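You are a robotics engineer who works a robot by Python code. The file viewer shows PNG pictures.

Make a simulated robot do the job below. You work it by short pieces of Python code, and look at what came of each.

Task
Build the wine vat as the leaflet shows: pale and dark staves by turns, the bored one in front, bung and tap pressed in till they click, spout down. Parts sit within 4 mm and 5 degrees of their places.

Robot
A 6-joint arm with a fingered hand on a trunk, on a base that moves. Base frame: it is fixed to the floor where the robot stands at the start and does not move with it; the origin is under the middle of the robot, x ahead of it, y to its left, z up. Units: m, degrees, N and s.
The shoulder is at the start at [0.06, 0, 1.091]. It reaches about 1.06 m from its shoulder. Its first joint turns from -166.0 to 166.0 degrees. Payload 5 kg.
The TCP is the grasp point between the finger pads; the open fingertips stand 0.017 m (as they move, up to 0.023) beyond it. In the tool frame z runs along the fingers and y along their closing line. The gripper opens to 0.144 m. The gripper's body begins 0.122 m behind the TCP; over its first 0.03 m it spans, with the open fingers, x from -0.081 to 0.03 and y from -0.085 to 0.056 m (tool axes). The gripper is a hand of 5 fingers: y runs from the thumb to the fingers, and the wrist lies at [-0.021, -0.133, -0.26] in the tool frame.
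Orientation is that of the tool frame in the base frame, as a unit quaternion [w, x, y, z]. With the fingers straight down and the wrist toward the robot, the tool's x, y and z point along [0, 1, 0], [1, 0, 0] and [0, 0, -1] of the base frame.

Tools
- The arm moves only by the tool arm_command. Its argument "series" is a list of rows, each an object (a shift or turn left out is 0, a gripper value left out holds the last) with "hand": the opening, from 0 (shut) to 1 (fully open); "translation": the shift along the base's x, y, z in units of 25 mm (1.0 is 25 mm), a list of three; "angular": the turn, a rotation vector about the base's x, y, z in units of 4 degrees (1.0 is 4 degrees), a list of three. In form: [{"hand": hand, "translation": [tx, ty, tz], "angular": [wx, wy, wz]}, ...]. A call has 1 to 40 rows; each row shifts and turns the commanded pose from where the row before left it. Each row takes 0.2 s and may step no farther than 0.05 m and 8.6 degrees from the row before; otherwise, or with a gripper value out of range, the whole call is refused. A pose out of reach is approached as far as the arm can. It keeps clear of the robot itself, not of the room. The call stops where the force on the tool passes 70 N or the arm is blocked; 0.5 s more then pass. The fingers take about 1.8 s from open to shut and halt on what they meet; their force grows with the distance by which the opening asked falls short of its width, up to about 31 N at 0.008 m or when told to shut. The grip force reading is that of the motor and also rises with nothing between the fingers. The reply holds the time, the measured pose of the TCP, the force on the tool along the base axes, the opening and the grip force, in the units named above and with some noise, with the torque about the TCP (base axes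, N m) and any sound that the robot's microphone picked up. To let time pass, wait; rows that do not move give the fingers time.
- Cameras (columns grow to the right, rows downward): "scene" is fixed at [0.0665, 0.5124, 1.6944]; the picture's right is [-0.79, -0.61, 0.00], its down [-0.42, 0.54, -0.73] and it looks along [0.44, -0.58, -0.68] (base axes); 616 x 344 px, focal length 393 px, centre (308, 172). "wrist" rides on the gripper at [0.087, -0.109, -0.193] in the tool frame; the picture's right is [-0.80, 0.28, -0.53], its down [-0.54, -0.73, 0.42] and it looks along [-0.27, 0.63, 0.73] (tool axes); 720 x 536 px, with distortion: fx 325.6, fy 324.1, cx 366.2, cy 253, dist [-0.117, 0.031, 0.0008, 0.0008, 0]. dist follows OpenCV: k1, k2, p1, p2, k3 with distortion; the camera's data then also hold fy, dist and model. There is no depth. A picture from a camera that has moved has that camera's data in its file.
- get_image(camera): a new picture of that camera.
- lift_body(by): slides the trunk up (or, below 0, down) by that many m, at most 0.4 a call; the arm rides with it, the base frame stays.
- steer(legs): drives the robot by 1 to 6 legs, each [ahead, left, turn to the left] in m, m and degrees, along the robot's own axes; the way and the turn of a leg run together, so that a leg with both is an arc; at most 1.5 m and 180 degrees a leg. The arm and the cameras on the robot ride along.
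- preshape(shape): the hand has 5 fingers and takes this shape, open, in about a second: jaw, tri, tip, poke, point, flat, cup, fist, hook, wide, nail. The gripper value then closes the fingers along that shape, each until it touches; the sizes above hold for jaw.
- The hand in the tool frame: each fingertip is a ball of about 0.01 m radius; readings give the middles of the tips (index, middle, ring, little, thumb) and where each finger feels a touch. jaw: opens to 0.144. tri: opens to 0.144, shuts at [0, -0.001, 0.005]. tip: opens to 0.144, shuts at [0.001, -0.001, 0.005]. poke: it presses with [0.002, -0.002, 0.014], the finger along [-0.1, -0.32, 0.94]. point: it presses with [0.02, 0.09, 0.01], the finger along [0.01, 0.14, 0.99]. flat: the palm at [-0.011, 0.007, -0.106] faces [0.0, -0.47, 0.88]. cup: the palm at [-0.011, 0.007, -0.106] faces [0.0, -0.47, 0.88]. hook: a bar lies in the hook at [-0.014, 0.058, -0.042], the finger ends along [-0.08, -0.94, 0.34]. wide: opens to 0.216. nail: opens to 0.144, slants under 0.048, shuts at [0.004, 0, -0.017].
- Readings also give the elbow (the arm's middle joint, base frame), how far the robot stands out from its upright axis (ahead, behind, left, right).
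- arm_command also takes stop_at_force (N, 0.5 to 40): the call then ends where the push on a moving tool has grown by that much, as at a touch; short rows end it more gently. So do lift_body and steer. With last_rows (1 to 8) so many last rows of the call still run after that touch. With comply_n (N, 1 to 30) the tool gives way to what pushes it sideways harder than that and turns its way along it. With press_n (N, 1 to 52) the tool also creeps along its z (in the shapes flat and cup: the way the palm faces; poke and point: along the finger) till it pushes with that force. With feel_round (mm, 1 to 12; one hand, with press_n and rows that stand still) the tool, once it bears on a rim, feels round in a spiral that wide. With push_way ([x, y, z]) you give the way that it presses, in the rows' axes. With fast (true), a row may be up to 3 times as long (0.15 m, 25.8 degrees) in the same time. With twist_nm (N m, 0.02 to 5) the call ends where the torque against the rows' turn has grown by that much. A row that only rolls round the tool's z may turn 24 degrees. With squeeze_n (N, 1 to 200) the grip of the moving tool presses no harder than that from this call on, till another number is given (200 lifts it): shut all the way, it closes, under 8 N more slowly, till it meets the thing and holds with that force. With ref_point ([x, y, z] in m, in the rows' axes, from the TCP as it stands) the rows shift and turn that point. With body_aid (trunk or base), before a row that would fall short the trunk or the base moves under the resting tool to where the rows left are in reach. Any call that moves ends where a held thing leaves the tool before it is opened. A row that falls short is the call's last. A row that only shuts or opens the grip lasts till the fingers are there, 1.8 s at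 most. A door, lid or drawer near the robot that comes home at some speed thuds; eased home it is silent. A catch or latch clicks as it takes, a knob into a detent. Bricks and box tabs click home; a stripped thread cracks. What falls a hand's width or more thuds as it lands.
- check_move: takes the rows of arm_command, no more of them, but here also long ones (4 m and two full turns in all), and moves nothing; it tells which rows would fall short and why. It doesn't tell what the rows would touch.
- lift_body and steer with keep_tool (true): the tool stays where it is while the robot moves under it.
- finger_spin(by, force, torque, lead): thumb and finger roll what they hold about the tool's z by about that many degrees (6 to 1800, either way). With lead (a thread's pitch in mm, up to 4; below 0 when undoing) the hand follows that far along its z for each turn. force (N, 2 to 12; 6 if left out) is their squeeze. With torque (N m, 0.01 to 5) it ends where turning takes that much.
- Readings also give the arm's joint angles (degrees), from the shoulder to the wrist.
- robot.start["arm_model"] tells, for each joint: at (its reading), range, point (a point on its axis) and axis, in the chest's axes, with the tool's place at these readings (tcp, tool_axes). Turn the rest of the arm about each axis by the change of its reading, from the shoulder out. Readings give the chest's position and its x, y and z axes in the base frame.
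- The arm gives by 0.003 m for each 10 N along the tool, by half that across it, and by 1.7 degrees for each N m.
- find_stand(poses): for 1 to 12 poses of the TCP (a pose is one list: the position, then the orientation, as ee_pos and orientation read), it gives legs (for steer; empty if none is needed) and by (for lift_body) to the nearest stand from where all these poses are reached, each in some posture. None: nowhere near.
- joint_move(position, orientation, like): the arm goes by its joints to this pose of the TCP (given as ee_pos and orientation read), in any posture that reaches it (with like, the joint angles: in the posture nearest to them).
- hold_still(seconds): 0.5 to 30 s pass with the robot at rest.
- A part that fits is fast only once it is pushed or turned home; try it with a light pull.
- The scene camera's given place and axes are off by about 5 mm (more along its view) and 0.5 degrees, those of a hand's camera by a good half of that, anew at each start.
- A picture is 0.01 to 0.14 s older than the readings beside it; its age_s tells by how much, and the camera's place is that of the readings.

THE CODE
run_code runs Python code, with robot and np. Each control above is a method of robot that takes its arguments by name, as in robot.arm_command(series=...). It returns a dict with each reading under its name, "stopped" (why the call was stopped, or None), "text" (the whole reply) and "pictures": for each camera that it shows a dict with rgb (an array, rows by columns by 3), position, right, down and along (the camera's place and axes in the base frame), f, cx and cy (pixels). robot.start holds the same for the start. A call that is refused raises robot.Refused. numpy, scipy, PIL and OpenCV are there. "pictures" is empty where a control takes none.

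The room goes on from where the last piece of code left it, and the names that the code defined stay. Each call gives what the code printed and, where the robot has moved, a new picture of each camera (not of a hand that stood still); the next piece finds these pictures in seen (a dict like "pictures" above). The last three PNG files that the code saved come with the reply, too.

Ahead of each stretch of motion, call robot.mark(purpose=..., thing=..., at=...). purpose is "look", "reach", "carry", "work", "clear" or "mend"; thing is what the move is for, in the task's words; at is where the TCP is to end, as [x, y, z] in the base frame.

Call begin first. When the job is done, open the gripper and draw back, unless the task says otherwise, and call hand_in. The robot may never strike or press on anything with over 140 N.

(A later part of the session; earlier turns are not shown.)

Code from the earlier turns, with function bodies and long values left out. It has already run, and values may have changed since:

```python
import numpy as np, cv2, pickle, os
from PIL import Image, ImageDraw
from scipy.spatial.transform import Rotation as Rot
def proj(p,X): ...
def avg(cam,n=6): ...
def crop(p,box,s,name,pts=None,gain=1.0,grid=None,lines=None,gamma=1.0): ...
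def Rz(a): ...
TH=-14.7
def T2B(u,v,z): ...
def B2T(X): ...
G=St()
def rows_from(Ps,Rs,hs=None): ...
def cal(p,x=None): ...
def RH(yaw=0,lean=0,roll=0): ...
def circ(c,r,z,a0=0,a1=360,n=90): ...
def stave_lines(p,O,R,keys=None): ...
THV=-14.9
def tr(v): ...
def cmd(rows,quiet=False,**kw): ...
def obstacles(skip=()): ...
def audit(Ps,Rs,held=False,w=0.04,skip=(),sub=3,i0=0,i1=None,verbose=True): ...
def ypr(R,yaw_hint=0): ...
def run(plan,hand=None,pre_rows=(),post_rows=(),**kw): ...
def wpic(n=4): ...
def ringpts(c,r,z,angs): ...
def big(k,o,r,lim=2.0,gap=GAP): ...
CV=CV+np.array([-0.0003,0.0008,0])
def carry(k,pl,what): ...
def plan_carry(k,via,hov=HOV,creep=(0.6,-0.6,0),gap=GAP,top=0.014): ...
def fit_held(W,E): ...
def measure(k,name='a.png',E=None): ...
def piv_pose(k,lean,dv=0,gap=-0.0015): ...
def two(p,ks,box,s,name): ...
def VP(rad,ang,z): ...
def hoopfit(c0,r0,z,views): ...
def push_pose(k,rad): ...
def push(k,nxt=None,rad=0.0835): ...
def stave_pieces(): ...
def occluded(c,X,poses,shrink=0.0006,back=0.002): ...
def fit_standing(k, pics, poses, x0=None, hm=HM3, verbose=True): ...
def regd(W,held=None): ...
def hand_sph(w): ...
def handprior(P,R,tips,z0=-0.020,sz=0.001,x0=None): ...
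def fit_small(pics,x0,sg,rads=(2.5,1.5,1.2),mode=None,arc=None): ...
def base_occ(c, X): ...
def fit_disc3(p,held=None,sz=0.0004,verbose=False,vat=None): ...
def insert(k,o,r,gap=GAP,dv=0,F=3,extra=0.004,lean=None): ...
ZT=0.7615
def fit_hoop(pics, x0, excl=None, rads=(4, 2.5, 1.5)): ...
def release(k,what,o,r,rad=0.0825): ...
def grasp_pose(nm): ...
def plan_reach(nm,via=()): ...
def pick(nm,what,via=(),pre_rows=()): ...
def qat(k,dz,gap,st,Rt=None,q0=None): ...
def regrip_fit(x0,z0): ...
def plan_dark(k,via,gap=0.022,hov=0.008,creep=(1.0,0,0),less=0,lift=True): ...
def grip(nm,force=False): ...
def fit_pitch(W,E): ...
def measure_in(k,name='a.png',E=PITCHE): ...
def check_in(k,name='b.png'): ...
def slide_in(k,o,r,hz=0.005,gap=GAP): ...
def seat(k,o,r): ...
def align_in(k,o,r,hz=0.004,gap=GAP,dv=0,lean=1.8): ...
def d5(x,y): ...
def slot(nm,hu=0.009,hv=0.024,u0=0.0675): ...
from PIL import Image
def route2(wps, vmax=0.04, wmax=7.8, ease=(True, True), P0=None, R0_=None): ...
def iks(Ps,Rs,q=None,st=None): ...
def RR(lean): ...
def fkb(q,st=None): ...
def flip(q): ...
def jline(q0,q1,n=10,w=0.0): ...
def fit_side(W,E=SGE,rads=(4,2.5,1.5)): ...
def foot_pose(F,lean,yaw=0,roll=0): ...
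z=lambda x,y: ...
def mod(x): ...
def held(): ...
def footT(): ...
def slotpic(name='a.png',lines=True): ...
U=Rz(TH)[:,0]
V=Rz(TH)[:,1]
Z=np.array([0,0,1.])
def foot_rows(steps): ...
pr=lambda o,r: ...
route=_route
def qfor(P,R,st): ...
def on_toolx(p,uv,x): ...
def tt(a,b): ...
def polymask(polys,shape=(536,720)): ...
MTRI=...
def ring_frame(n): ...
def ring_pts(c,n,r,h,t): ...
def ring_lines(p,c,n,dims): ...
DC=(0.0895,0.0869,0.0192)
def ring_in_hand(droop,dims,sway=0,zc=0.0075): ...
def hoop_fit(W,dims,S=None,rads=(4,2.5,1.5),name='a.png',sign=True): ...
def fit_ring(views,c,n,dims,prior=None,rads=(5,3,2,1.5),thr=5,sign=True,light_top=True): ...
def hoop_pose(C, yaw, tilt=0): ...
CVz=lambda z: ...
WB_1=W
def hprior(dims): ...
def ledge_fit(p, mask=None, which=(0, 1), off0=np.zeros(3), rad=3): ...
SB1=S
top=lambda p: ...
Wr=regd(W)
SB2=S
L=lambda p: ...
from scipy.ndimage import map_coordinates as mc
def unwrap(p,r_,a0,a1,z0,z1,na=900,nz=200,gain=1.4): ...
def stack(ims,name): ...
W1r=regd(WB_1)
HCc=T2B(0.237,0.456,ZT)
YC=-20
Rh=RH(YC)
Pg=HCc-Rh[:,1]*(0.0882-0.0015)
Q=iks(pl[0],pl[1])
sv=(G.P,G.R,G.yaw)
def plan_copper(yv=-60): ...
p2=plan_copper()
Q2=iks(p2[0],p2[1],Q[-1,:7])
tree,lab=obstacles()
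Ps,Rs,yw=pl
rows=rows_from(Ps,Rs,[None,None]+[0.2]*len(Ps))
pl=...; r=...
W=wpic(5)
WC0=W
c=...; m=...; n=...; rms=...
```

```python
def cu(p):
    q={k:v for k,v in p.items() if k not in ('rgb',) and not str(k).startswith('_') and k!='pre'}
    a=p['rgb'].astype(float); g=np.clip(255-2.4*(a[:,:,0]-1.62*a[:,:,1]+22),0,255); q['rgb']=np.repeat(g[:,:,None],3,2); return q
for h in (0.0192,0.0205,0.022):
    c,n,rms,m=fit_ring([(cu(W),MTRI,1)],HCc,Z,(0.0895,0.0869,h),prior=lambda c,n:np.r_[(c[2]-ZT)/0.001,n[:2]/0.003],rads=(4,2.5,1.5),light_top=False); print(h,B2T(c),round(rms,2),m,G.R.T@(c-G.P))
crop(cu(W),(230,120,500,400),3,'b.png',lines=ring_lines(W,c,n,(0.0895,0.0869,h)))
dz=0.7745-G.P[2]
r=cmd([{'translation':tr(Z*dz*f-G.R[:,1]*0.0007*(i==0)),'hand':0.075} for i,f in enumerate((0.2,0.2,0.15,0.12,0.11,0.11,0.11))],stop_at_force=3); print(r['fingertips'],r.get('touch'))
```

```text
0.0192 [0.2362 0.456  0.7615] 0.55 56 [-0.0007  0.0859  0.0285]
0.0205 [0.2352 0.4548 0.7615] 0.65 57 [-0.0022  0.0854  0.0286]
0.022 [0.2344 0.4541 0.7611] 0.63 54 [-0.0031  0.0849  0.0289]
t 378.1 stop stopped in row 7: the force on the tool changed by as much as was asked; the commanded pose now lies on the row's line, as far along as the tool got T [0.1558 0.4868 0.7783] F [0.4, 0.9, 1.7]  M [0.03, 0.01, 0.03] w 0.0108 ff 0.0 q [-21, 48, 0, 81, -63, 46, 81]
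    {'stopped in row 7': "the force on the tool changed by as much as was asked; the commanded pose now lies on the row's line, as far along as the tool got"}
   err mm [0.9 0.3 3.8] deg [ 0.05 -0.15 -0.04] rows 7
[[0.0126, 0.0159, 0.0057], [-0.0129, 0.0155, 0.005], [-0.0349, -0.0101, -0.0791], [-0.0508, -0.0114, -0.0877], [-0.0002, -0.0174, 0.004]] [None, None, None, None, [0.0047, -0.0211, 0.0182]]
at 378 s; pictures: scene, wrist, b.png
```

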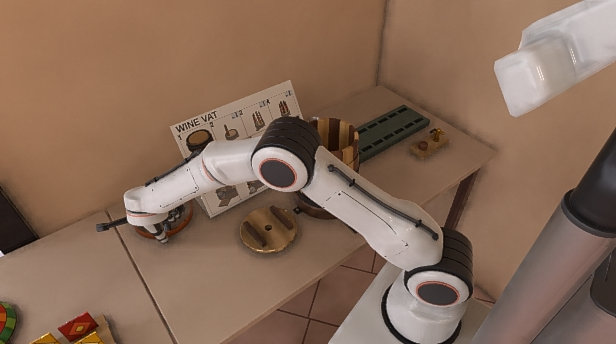

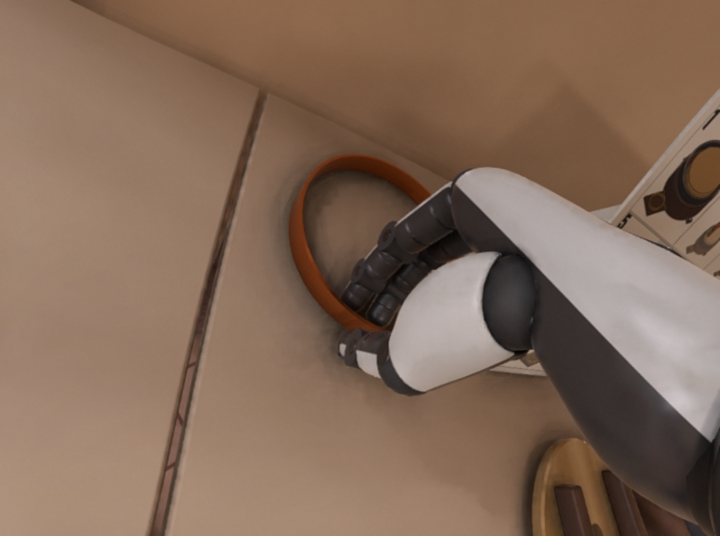

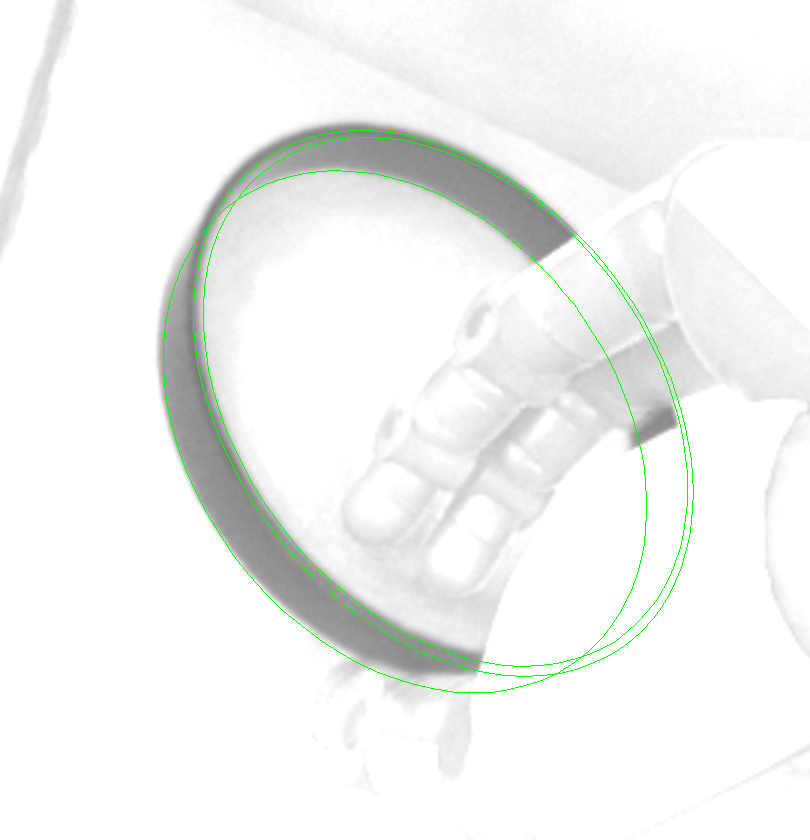

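```python
def cu(p):
    q={k:v for k,v in p.items() if k not in ('rgb','sp2')}
    a=p['rgb'].astype(float); g=np.clip(255-2.4*(a[:,:,0]-1.62*a[:,:,1]+22),0,255); q['rgb']=np.repeat(g[:,:,None],3,2); return q
W=wpic(5); WC1=W; Wc=cu(W); Wc0=cu(WC0)
for ro in (0.0885,0.0895,0.0905):
  for th,h in ((0.0026,0.020),(0.0026,0.022),(0.0036,0.020),(0.0036,0.022)):
    c,n,rms,m=fit_ring([(Wc,MTRI,1),(Wc0,MTRI,1)],HCc,Z,(ro,ro-th,h),prior=lambda c,n:np.r_[(c[2]-ZT)/0.001,n[:2]/0.003],rads=(4,2.5,1.5),light_top=False); print(ro,th,h,B2T(c).round(4),round(rms,2),m)
```

```text
0.0885 0.0026 0.02 [0.2347 0.4578 0.7649] 0.7 172
0.0885 0.0026 0.022 [0.2363 0.4572 0.762 ] 0.49 177
0.0885 0.0036 0.02 [0.235  0.458  0.7647] 0.57 177
0.0885 0.0036 0.022 [0.2369 0.4573 0.7615] 0.65 169
0.0895 0.0026 0.02 [0.2362 0.4562 0.7628] 0.62 169
0.0895 0.0026 0.022 [0.2367 0.4559 0.7613] 0.46 176
0.0895 0.0036 0.02 [0.2363 0.4565 0.7629] 0.43 177
0.0895 0.0036 0.022 [0.2372 0.4561 0.761 ] 0.62 172
0.0905 0.0026 0.02 [0.2369 0.4549 0.7617] 0.65 170
0.0905 0.0026 0.022 [0.2376 0.4545 0.7598] 0.52 175
0.0905 0.0036 0.02 [0.2372 0.4551 0.7615] 0.4 175
0.0905 0.0036 0.022 [0.2383 0.4547 0.7594] 0.66 174
at 378 s; pictures: none, as the robot has not moved
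```

```python
DC=(0.0900,0.0866,0.0205)
G.hc,G.hn=ring_in_hand(21.5,DC,zc=0.0095)
def plan_copper(yv=-58):
    P1,R1=hoop_pose(CVz(1.027),yv,tilt=-0.5); t=B2T(G.P)
    return route([(T2B(t[0]-0.014,t[1]+0.008,0.815),YC,-11,0),(T2B(t[0]-0.11,t[1]+0.005,0.925),YC-5,-22,0),(T2B(-0.035,0.33,1.035),-44,-22,0),(T2B(-0.05,0.16,1.06),yv+2,-22,0),(P1,)+tuple(ypr(R1,yv))],vmax=0.049,wmax=7)
p2=plan_copper(); Q2=iks(p2[0],p2[1]); print(Q2[::4].round(),len(p2[0]))
tree,lab=obstacles(); cl=[]
for P,R in list(zip(p2[0],p2[1])):
    X=ring_pts(P+R@G.hc,R@G.hn,0.09,0,np.radians(np.arange(0,360,5)))[0]; d,j=tree.query(X); cl.append(round(d.min()*1e3))
print(cl); assert min(cl)>=20
rows=rows_from(p2[0],p2[1]); t=robot.check_move(series=rows)['text']; print(t[:60]); assert t.startswith('every')
r=cmd([{'hand':0.0},{}],squeeze_n=200); print(r['fingertips'],r.get('touch')); assert r['finger_force']>25
robot.mark(purpose='carry',thing='copper hoop',at=hoop_pose(CVz(1.0),-58)[0].tolist())
r=run(p2); print(r['fingertips'],r['touch']); assert not r['stopped']
W=wpic(5); WC2=W; S=avg('scene',4); SC2=S
crop(W,(220,130,460,400),4,'a.png',gain=1.4,gamma=0.75,lines=ring_lines(W,G.P+G.R@G.hc,G.R@G.hn,DC))
crop(cu(W),(220,130,460,400),4,'b.png')
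```

```text
[[-21.  48.   0.  82. -64.  46.  82.   0.]
 [-32.  36.   0.  97. -91.  61. 105.   0.]
 [-39.  15.   0. 111. -89.  84.  97.   0.]
 [-29.  -3.   0. 124. -89.  93.  91.   0.]
 [ -7. -14.   0. 135. -89.  79.  91.   0.]] 18
[62, 59, 53, 40, 28, 34, 54, 70, 88, 112, 118, 70, 35, 36, 39, 34, 26, 22]
every row is in reach
fingertips at the last pose, as now be
t 379.6 stop None T [0.1555 0.4872 0.7782] F [-0.2, -0.3, 1.1] [-0.53, 0.5, 2.88] M [0.04, -0.02, -0.06] w 0.0002 ff 31.0 q [-21, 48, 0, 81, -63, 46, 82]
   err mm [-0.2  0.5 -0.1] deg [-0.02  0.01 -0.02] rows 2
[[0.0131, 0.0083, 0.005], [-0.0129, 0.0099, 0.0052], [-0.0355, -0.0096, -0.0868], [-0.0512, -0.0106, -0.0963], [-0.0008, -0.0096, 0.0045]] [[0.0144, 0.0018, 0.0048], [-0.0148, 0.0021, 0.0049], None, None, [-0.0001, -0.002, 0.005]]
t 383.4 stop None T [-0.0499  0.0755  1.0435] F [-0.2, 0.4, -3.1]  M [0.24, 0.09, -0.02] w 0.0002 ff 31.1 q [-5, -15, 0, 135, -88, 76, 90]
   err mm [-0.6 -0.5  0.4] deg [0.22 0.07 0.11] rows 17
[[0.0115, 0.0105, 0.0062], [-0.0164, 0.0102, 0.0045], [-0.0353, -0.0073, -0.093], [-0.0523, -0.008, -0.0999], [0.0001, -0.0086, 0.0033]] [[0.0143, 0.0054, 0.0008], [-0.0169, 0.0042, 0.0024], None, None, [-0.0005, -0.0019, 0.0072]]
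at 383 s; pictures: scene, wrist, a.png, b.png
```

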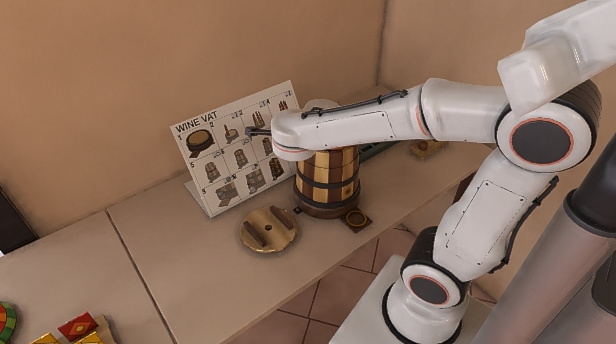

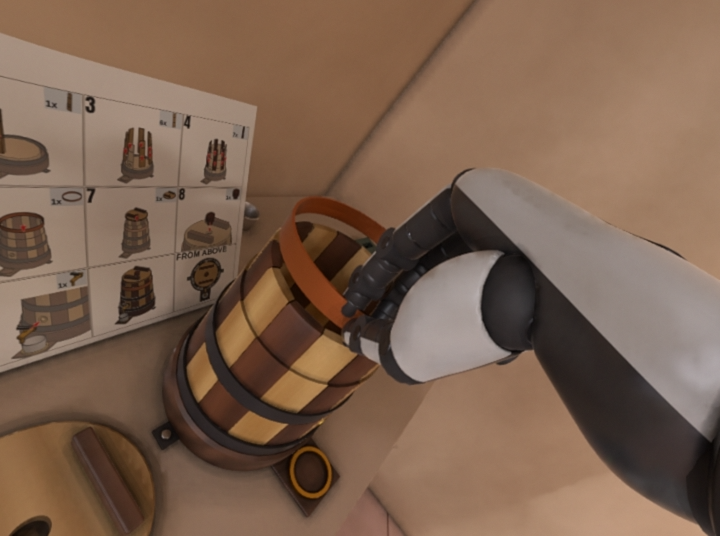

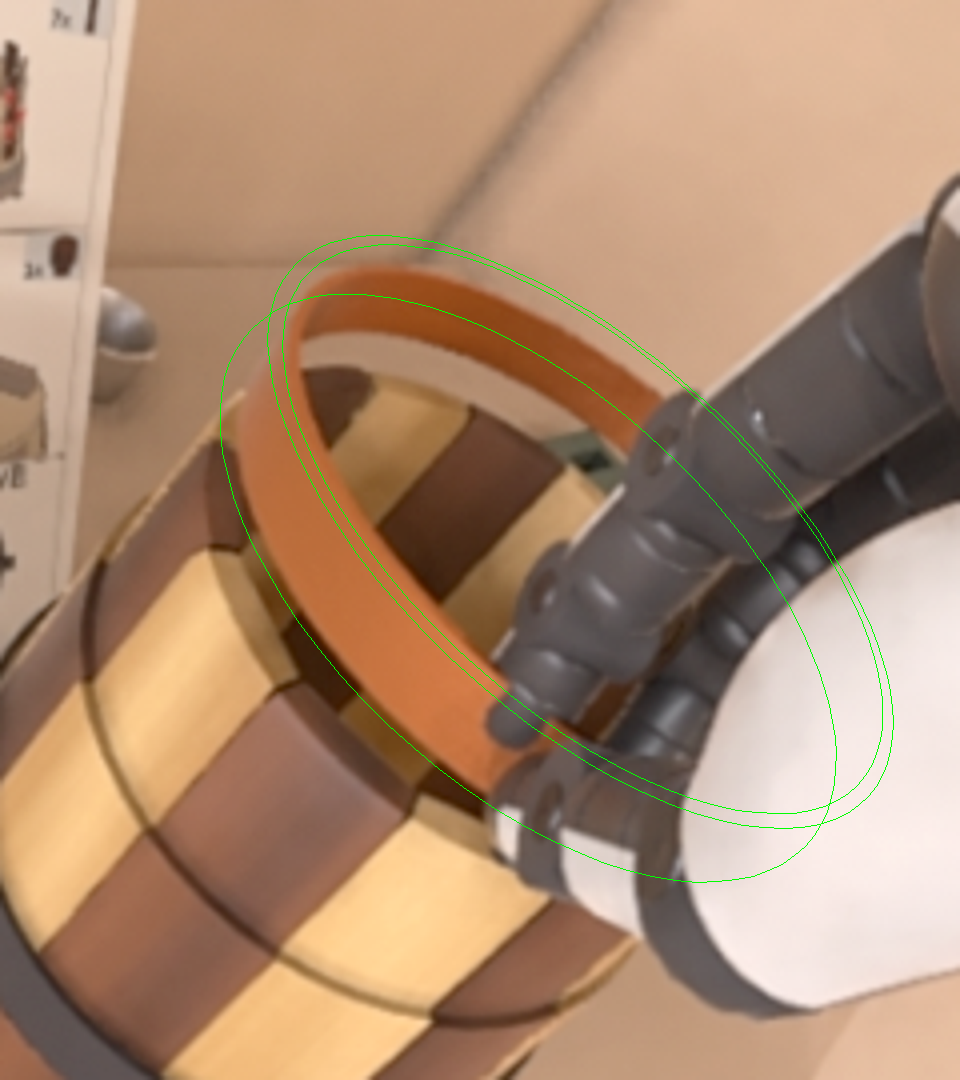

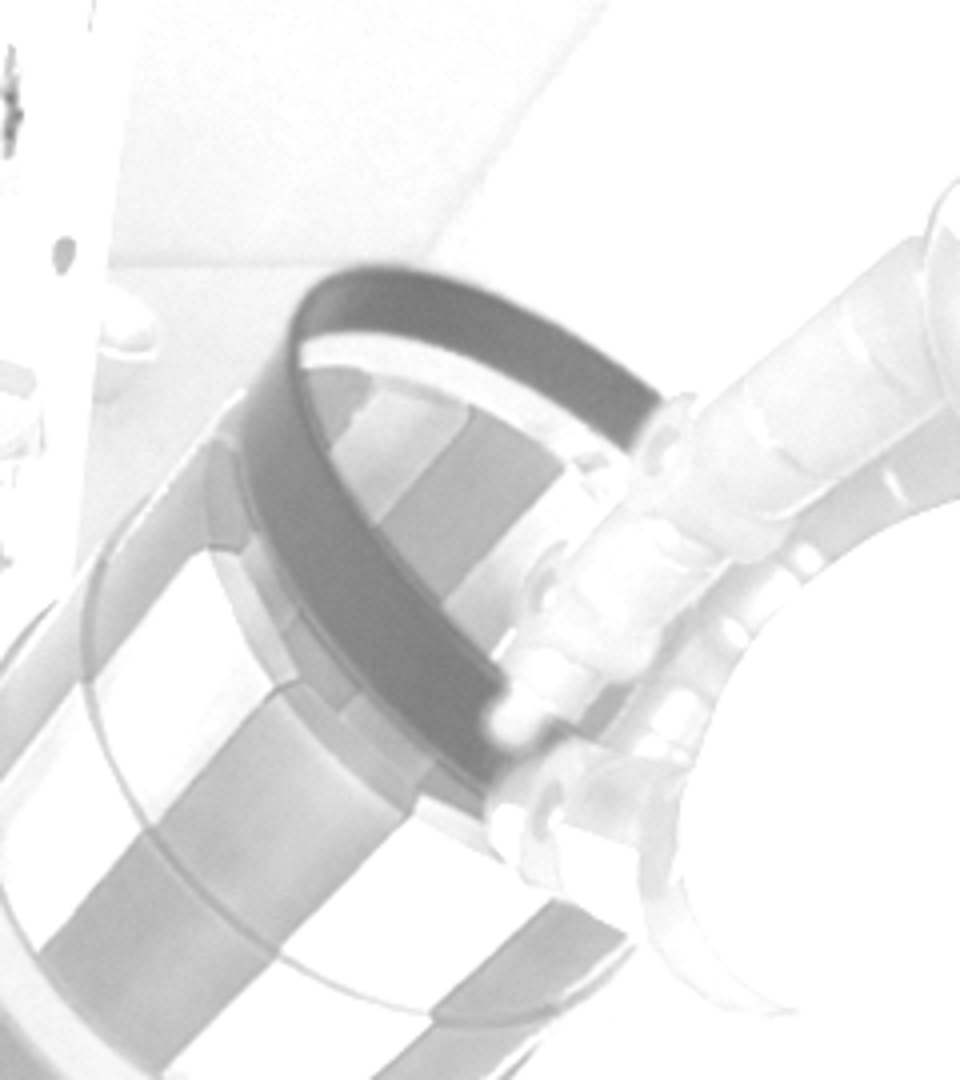

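```python
Wc=cu(W); best=None
for dr,sw in ((25,4),(25,7),(27,5),(24,2)):
    hc,hn=ring_in_hand(dr,DC,sway=sw,zc=0.0095)
    c,n,rms,m=fit_ring([(Wc,MTRI,1)],G.P+G.R@hc,G.R@hn,DC,prior=hprior(DC),rads=(6,4,2.5,1.5),light_top=False,thr=8)
    print(B2T(c).round(4),np.degrees(Rz(-TH)@n)[:2].round(1),round(rms,2),m,(G.R.T@(c-G.P)*1e3).round(1))
    if best is None or rms-0.01*m<best[0]: best=(rms-0.01*m,c,n)
_,c,n=best; G.hc=G.R.T@(c-G.P); G.hn=G.R.T@n; print('droop',np.degrees(np.arctan2(G.hn[1],-G.hn[2])),hprior(DC)(c,n))
Wr=regd(W); dx=W['position']-Wr['position']; print(ledge_fit(W,MTRI,which=(0,)))
L=ring_lines(W,c,n,DC)+[proj(cal(Wr),circ(CV,r_,z_)) for r_,z_ in ((0.081,1.004),(0.0895,0.956))]
for k in range(-8,6): L+=stave_lines(Wr,*piv_pose(k,2.15),keys=('topI',))
crop(W,(220,170,420,400),5,'a.png',gain=1.4,gamma=0.75,lines=L)
```

```text
[-0.0075 -0.0037  1.023 ] [ 1.3 -2.9] 0.39 79 [-6.1 75.6 52.3]
[-0.0075 -0.0037  1.023 ] [ 1.3 -2.9] 0.39 79 [-6.1 75.6 52.3]
[-0.0075 -0.0037  1.023 ] [ 1.3 -2.9] 0.39 79 [-6.1 75.6 52.3]
[-0.0075 -0.0037  1.023 ] [ 1.3 -2.9] 0.39 79 [-6.1 75.6 52.3]
droop 24.93335233020771 [ 0.0964 -0.3477]
reg [ 2.2 -1.1  0. ] 0.15 51
(array([ 0.0012, -0.0032,  0.0001]), np.float64(0.41838371106720357), 41)
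at 383 s; pictures: a.png
```

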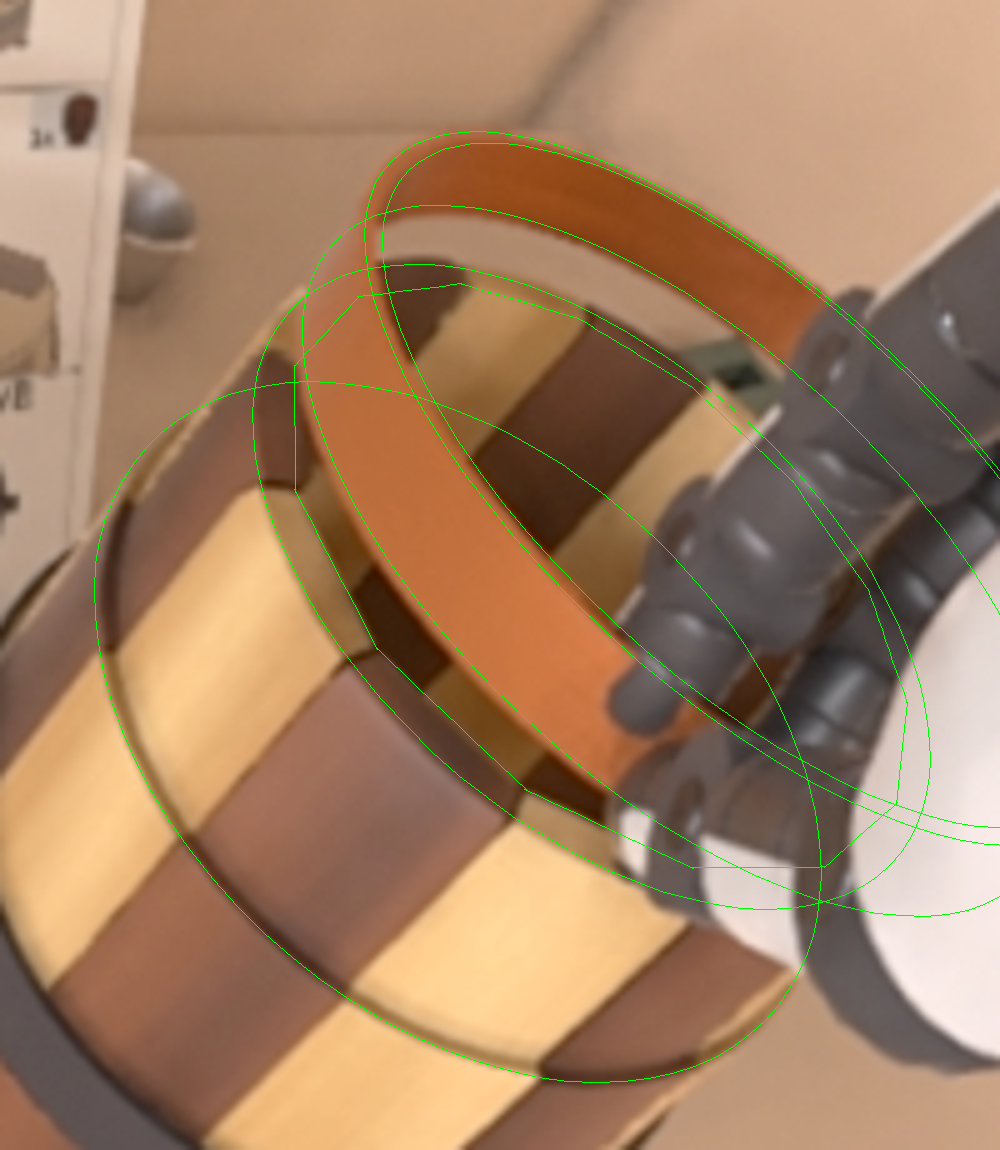

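```python
P2,R2=hoop_pose(CVz(1.0)+dx,-58,tilt=0.5); d=P2-G.P; w=np.degrees(Rot.from_matrix(R2@G.R.T).as_rotvec())/4; print(d,w*4)
dl=d*[1,1,0]; dv_=d*[0,0,1]
rows=[{'translation':tr(dl*a+dv_*b),'angular':(w*a).tolist()} for a,b in ((0.5,0.15),(0.5,0.28),(0,0.27),(0,0.2),(0,0.1))]
r=cmd(rows); print(r['fingertips'],r.get('touch'))
W=wpic(4); WC3=W; Wr=regd(W)
L=ring_lines(W,G.P+G.R@G.hc,G.R@G.hn,DC)
crop(W,(200,150,420,400),4.5,'a.png',gain=1.4,gamma=0.75,lines=L)
```

```text
[ 0.0086  0.0019 -0.0273] [-2.6671 -0.3929 -0.0702]
t 384.7 stop None T [-0.0419  0.0792  1.0168] F [1.9, -0.3, 3.2]  M [0.15, 0.22, 0.0] w 0.0002 ff 30.8 q [-7, -9, 0, 136, -94, 78, 98]
   err mm [ 0.1 -0.4  0.5] deg [-0.15  0.11  0.09] rows 5
[[0.0122, 0.0084, 0.0064], [-0.0172, 0.0103, 0.0058], [-0.0353, -0.0073, -0.093], [-0.0523, -0.008, -0.0999], [-0.0043, -0.0075, 0.003]] [[0.013, 0.0041, 0.0012], [-0.0182, 0.0064, 0.0037], None, None, [-0.0032, -0.0008, 0.0064]]
reg [ 0.1  1.1 -0.1] 0.18 51
at 385 s; pictures: scene, wrist, a.png
```

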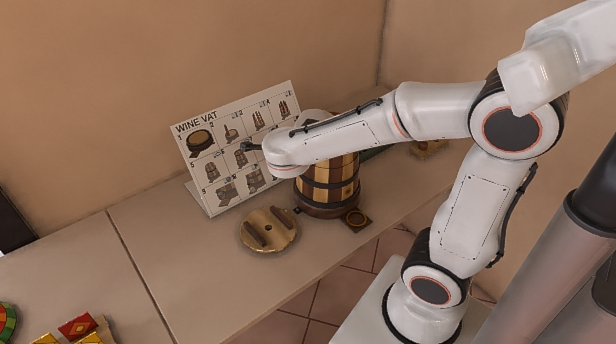

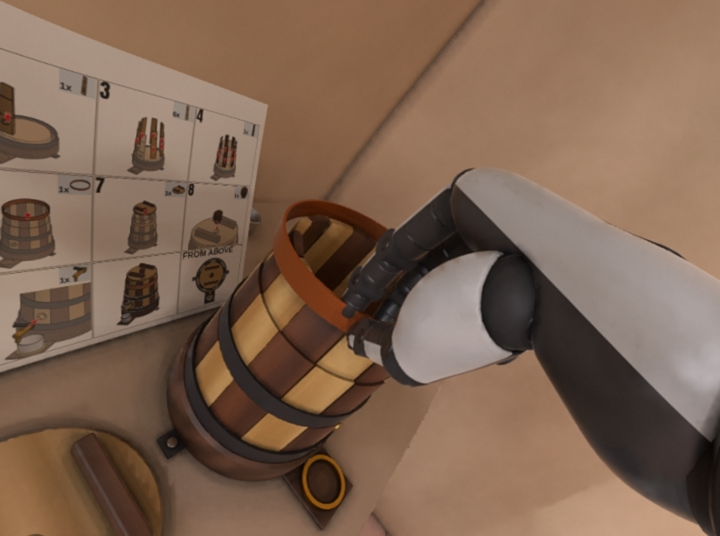

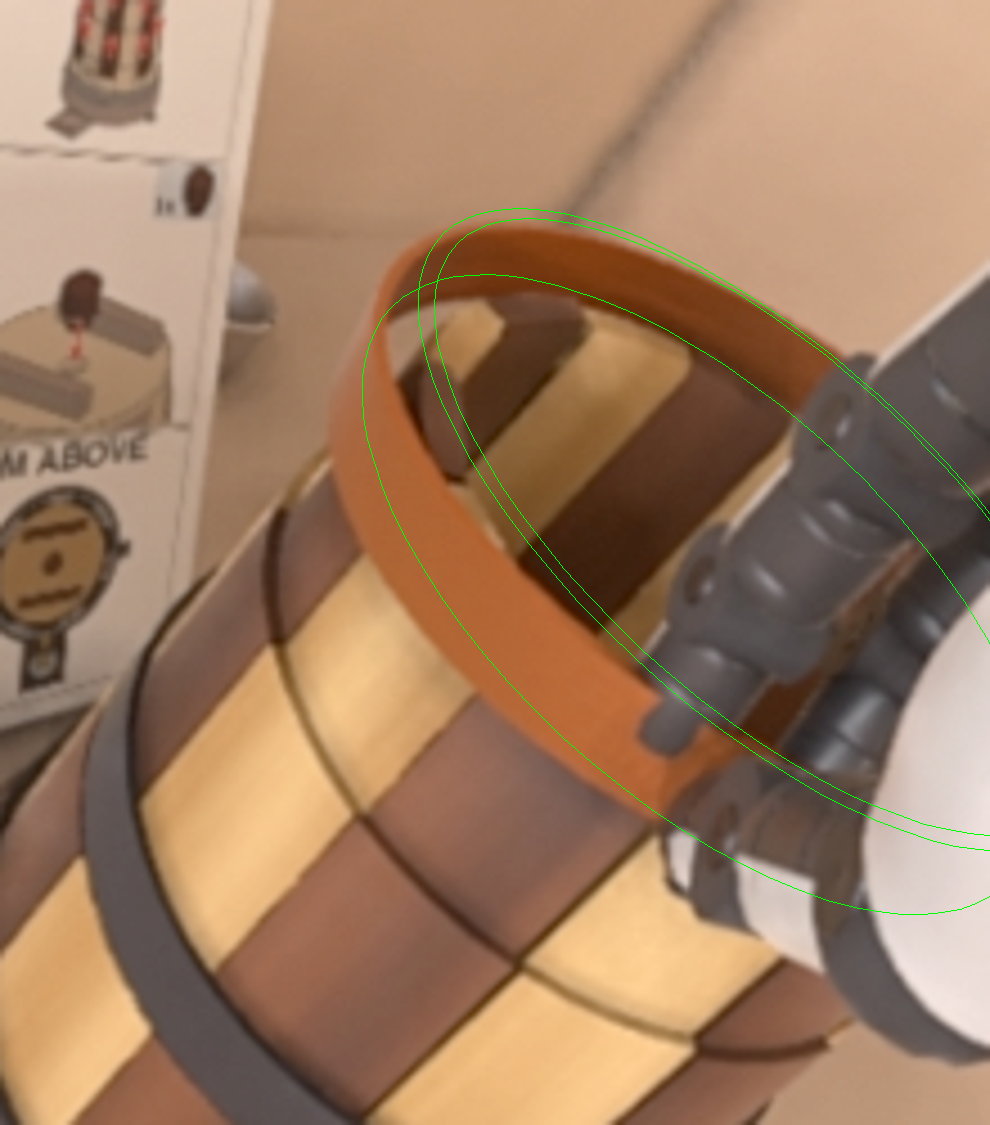

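```python
dx=W['position']-Wr['position']; Wc=cu(W); best=None
for dr,sw in ((25,0),(25,-3),(27,2),(23,0)):
    hc,hn=ring_in_hand(dr,DC,sway=sw,zc=0.0095)
    c,n,rms,m=fit_ring([(Wc,MTRI,1)],G.P+G.R@hc,G.R@hn,DC,prior=hprior(DC),rads=(7,4,2.5,1.5),light_top=False,thr=8)
    print(B2T(c-dx).round(4),np.degrees(Rz(-TH)@n)[:2].round(1),round(rms,2),m,(G.R.T@(c-G.P)*1e3).round(1))
    if best is None or rms-0.01*m<best[0]: best=(rms-0.01*m,c,n)
_,c,n=best; G.hc=G.R.T@(c-G.P); G.hn=G.R.T@n; print('droop',np.degrees(np.arctan2(G.hn[1],-G.hn[2])),hprior(DC)(c,n))
t=np.radians(np.arange(0,360,30)); X=ring_pts(c-dx,n,DC[1],0,t)[0]
for x in X: a=B2T(x)-B2T(CVz(0)); print('ang %.0f r %.1f z %.1f'%(np.degrees(np.arctan2(a[1],a[0])),np.hypot(*a[:2])*1e3,(x[2]-1.004)*1e3),end=' | ')
L=ring_lines(W,c,n,DC)+[proj(cal(Wr),circ(CV,r_,z_)) for r_,z_ in ((0.081,1.004),(0.0895,0.956))]
crop(W,(220,170,420,400),5,'a.png',gain=1.4,gamma=0.75,lines=L)
```

```text
[ 0.0037 -0.0006  1.0004] [4.9 3.1] 0.64 75 [-3.1 75.7 52.7]
[ 0.0037 -0.0006  1.0004] [4.9 3.1] 0.64 75 [-3.1 75.7 52.7]
[ 0.0037 -0.0006  1.0004] [4.9 3.1] 0.64 75 [-3.1 75.7 52.7]
[ 0.0037 -0.0006  1.0004] [4.9 3.1] 0.64 75 [-3.1 75.7 52.7]
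droop 24.535086287583553 [-0.0002  0.0401]
ang 13 r 91.4 z -11.9 | ang 42 r 89.8 z -12.1 | ang 71 r 87.4 z -10.0 | ang 101 r 84.8 z -6.2 | ang 132 r 82.4 z -1.7 | ang 164 r 80.9 z 2.3 | ang -164 r 81.0 z 4.7 | ang -132 r 82.8 z 4.9 | ang -101 r 85.6 z 2.8 | ang -72 r 88.7 z -1.0 | ang -43 r 90.9 z -5.5 | ang -15 r 91.9 z -9.5 |
at 385 s; pictures: a.png
```

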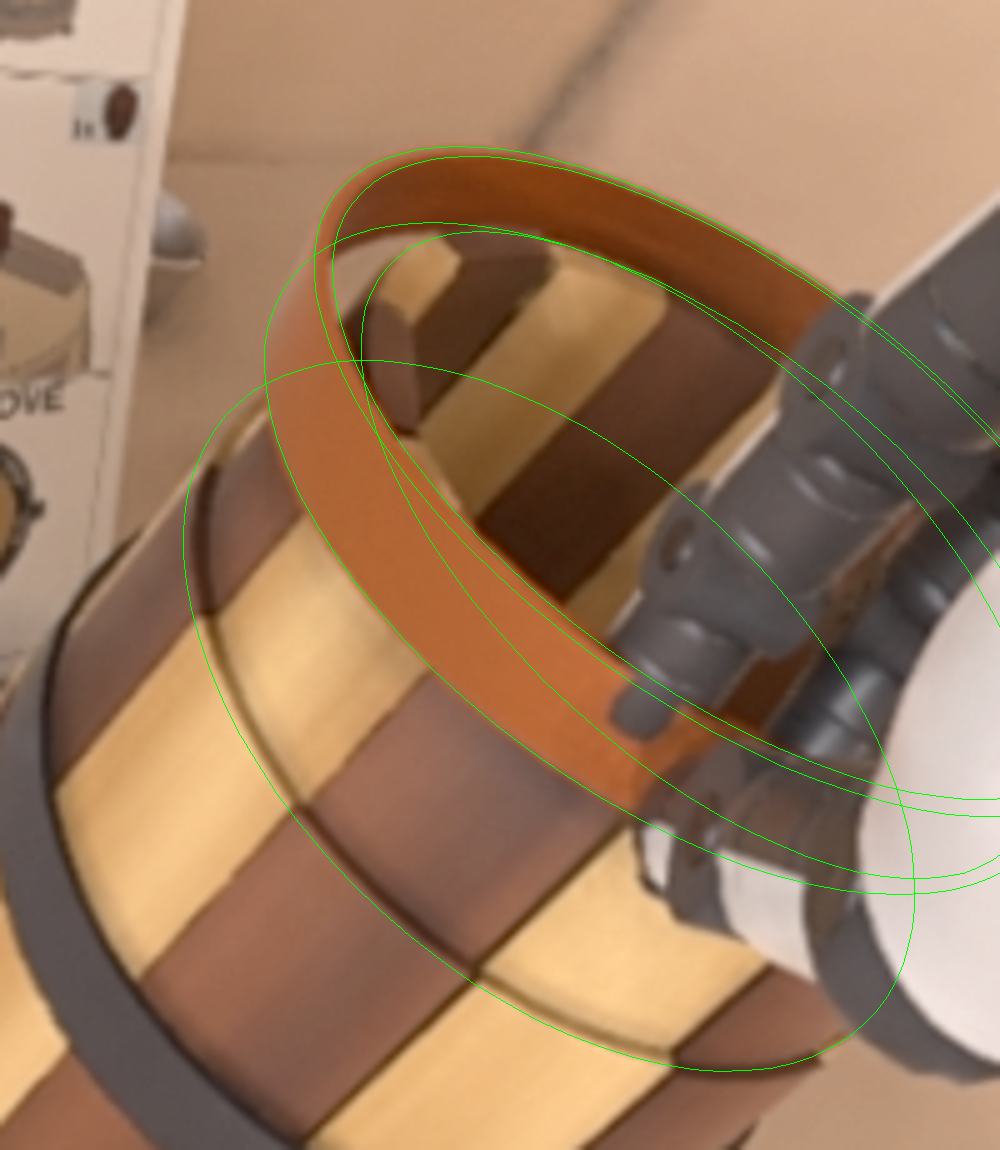

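```python
ax=np.cross(n,Z); ax/=np.linalg.norm(ax); w=ax*3.0/4
rows=[{'translation':tr(-U*0.0035+Z*0.001)},{'translation':tr(-U*0.0017+V*0.0005),'angular':(w*0.5).tolist()},{'translation':tr(-Z*0.001),'angular':(w*0.5).tolist()}]
r=cmd(rows); print(r['fingertips'],r.get('touch'))
W=wpic(4); WC4=W; Wr=regd(W); dx=W['position']-Wr['position']; Wc=cu(W)
c,n,rms,m=fit_ring([(Wc,MTRI,1)],G.P+G.R@G.hc,G.R@G.hn,DC,prior=hprior(DC),rads=(7,4,2.5,1.5),light_top=False,thr=8)
print(B2T(c-dx).round(4),np.degrees(Rz(-TH)@n)[:2].round(1),round(rms,2),m,(G.R.T@(c-G.P)*1e3).round(1))
X=ring_pts(c-dx,n,DC[1],0,t)[0]
for x in X: a=B2T(x)-B2T(CVz(0)); print('ang %.0f r %.1f z %.1f'%(np.degrees(np.arctan2(a[1],a[0])),np.hypot(*a[:2])*1e3,(x[2]-1.004)*1e3),end=' | ')
crop(W,(220,170,420,400),5,'a.png',gain=1.4,gamma=0.75,lines=ring_lines(W,c,n,DC))
```

```text
t 385.7 stop None T [-0.0475  0.0797  1.0172] F [1.3, -0.3, 3.7]  M [0.1, 0.22, 0.07] w 0.0002 ff 30.9 q [-7, -11, 0, 139, -94, 77, 102]
   err mm [-0.4  0.1  0.5] deg [-0.19  0.07 -0.05] rows 3
[[0.0101, 0.0087, 0.0056], [-0.0136, 0.0105, 0.0049], [-0.0353, -0.0073, -0.093], [-0.0523, -0.008, -0.0999], [-0.0027, -0.0088, 0.0034]] [[0.0113, 0.004, 0.0019], [-0.0163, 0.0052, 0.0046], None, None, [-0.0035, -0.0013, 0.0062]]
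reg [-0.4  0.9 -0.2] 0.19 52
[-0.002   0.0007  1.0007] [4.8 2.3] 0.59 69 [-4.1 75.  52.7]
ang 15 r 86.2 z -11.1 | ang 45 r 86.6 z -10.9 | ang 75 r 87.1 z -8.5 | ang 105 r 87.3 z -4.8 | ang 134 r 87.2 z -0.7 | ang 164 r 86.8 z 2.7 | ang -166 r 86.3 z 4.5 | ang -136 r 85.9 z 4.2 | ang -105 r 85.8 z 1.9 | ang -75 r 85.8 z -1.8 | ang -45 r 85.9 z -5.9 | ang -15 r 86.0 z -9.3 |
at 386 s; pictures: scene, wrist, a.png
```

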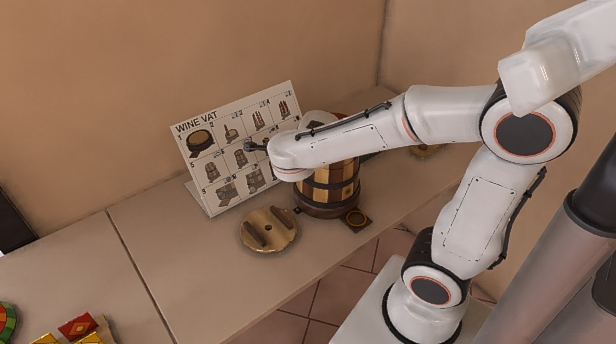

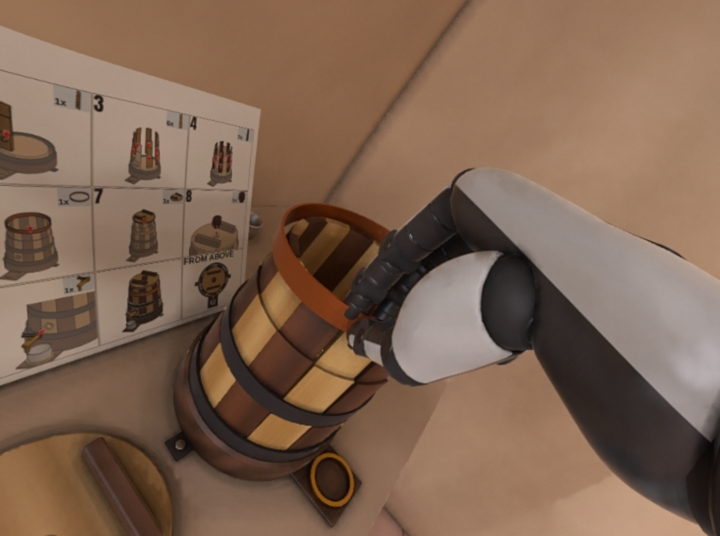

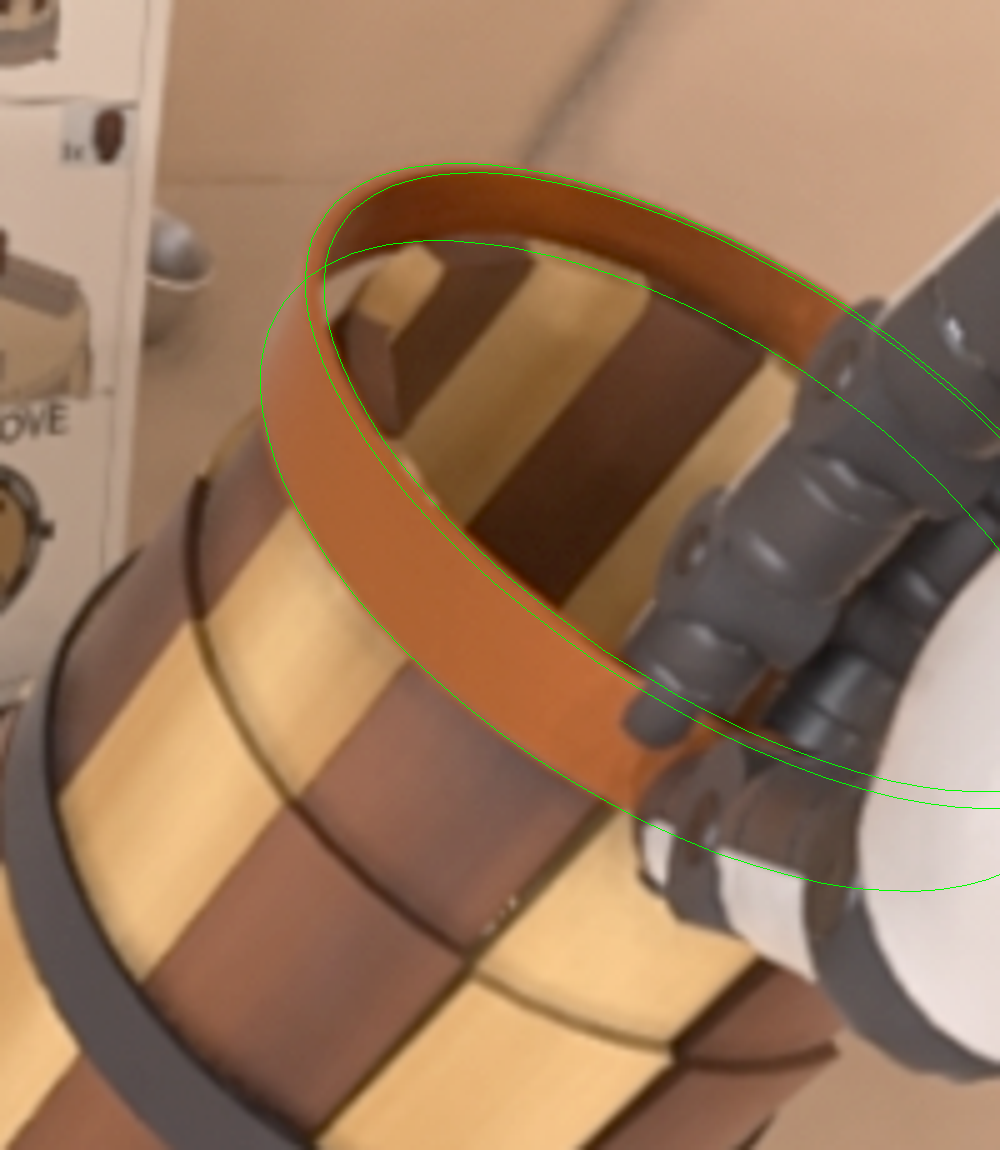

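```python
r=cmd([{'translation':tr(Z*0.0025)}]); print(r['fingertips'],r.get('touch'))
W=wpic(4); WC5=W; Wr=regd(W); dx=W['position']-Wr['position']; Wc=cu(W)
c,n,rms,m=fit_ring([(Wc,MTRI,1)],G.P+G.R@G.hc,G.R@G.hn,DC,prior=hprior(DC),rads=(7,4,2.5,1.5),light_top=False,thr=8)
print(B2T(c-dx).round(4),np.degrees(Rz(-TH)@n)[:2].round(1),round(rms,2),m,(G.R.T@(c-G.P)*1e3).round(1))
X=ring_pts(c-dx,n,DC[1],0,t)[0]
for x in X: a=B2T(x)-B2T(CVz(0)); print('ang %.0f r %.1f z %.1f'%(np.degrees(np.arctan2(a[1],a[0])),np.hypot(*a[:2])*1e3,(x[2]-1.004)*1e3),end=' | ')
crop(W,(220,170,420,400),5,'a.png',gain=1.4,gamma=0.75)
```

```text
t 386.4 stop None T [-0.0474  0.0799  1.0191] F [1.5, 0.2, 0.9]  M [0.12, 0.2, 0.03] w 0.0002 ff 30.8 q [-7, -11, 0, 139, -94, 77, 101]
   err mm [ 0.1  0.2 -0.6] deg [-0.06  0.08 -0.03] rows 1
[[0.0089, 0.0096, 0.0056], [-0.0146, 0.0111, 0.005], [-0.0353, -0.0073, -0.093], [-0.0523, -0.008, -0.0999], [-0.0027, -0.0088, 0.0034]] [[0.012, 0.0036, 0.0032], [-0.0164, 0.0058, 0.0035], None, None, [-0.0025, -0.0013, 0.0058]]
reg [ 0.  -0.4  0.1] 0.19 51
[-0.0012  0.0026  1.0017] [4.6 2. ] 0.58 68 [-2.6 74.8 53.5]
ang 16 r 87.5 z -9.9 | ang 46 r 88.6 z -9.5 | ang 75 r 89.1 z -7.1 | ang 104 r 89.0 z -3.5 | ang 133 r 88.0 z 0.4 | ang 163 r 86.6 z 3.6 | ang -167 r 85.1 z 5.2 | ang -136 r 84.1 z 4.8 | ang -105 r 83.8 z 2.4 | ang -74 r 84.2 z -1.2 | ang -44 r 85.1 z -5.1 | ang -14 r 86.3 z -8.3 |
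at 387 s; pictures: scene, wrist, a.png
```

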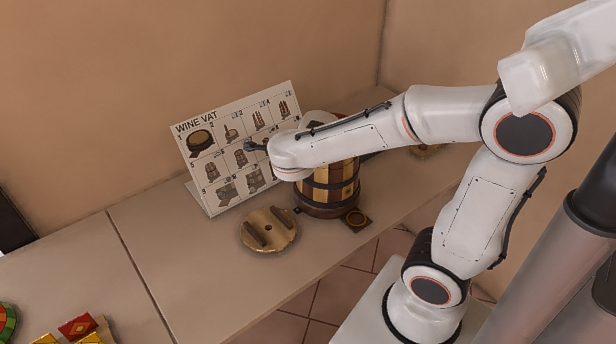

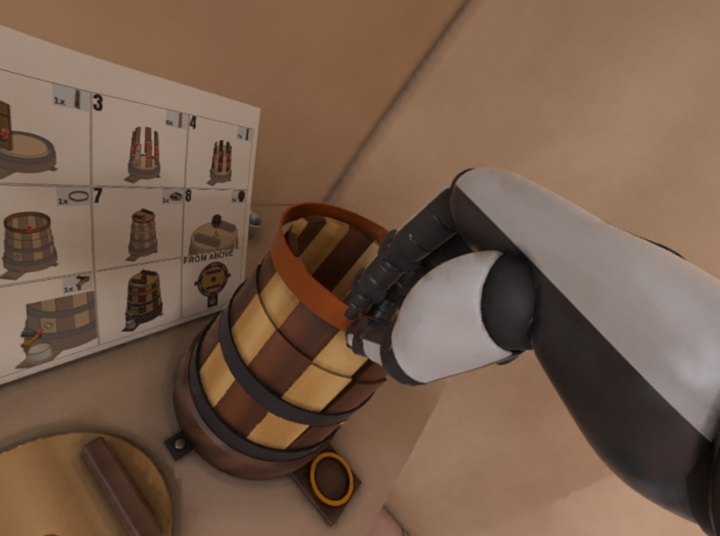

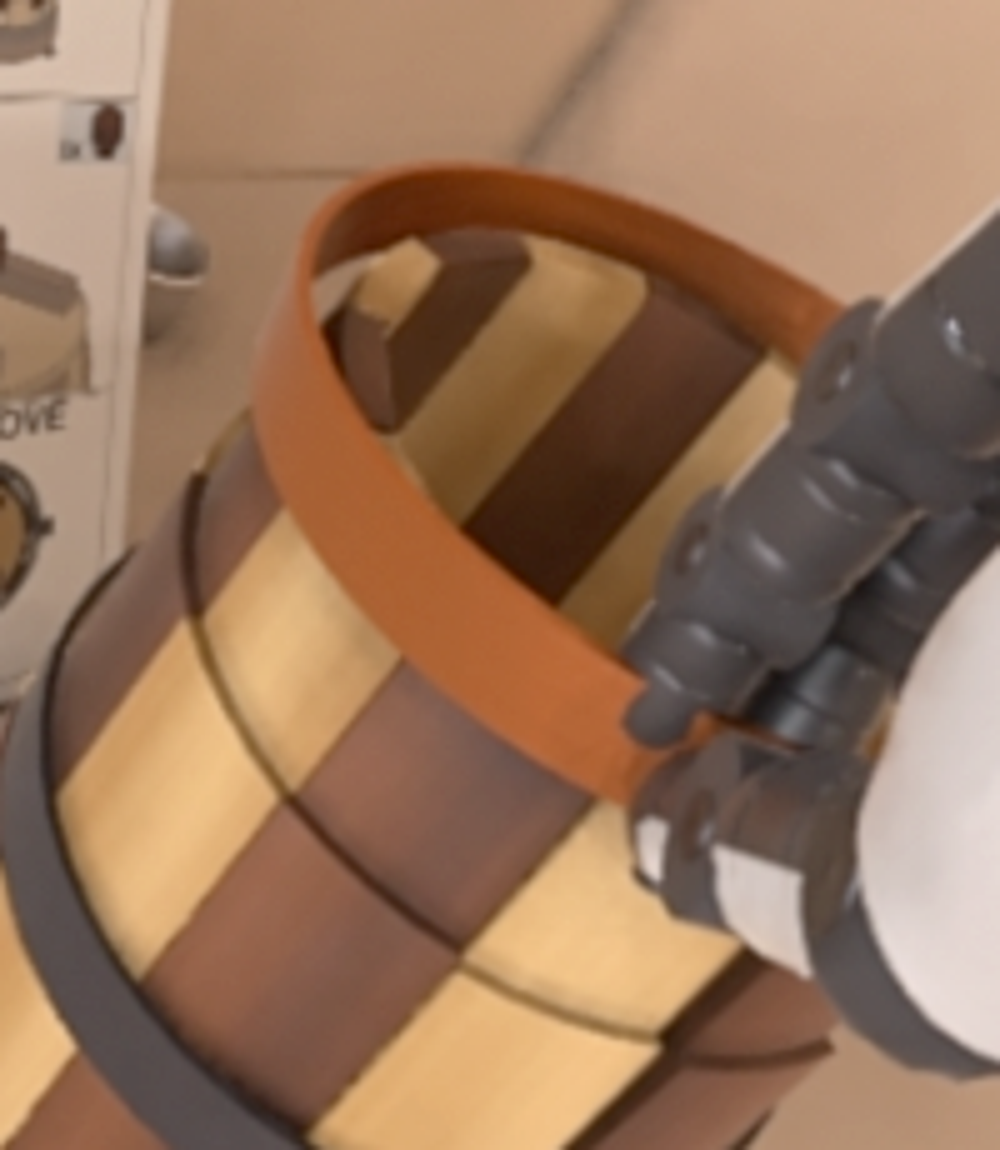

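```python
ims=[]
for p in (WC2,WC3,WC4,WC5):
    ims.append(unwrap(regd(p),0.0865,60,170,0.93,1.01,na=1100,nz=280,gain=1.5))
stack(ims,'a.png')
S=avg('scene',6); crop(S,(280,130,380,225),9,'b.png',gain=1.3)
```

```text
reg [ 2.2 -1.1  0. ] 0.15 51
reg [ 0.1  1.1 -0.1] 0.18 51
reg [-0.4  0.9 -0.2] 0.19 52
reg [ 0.  -0.4  0.1] 0.19 51
at 387 s; pictures: a.png, b.png
```

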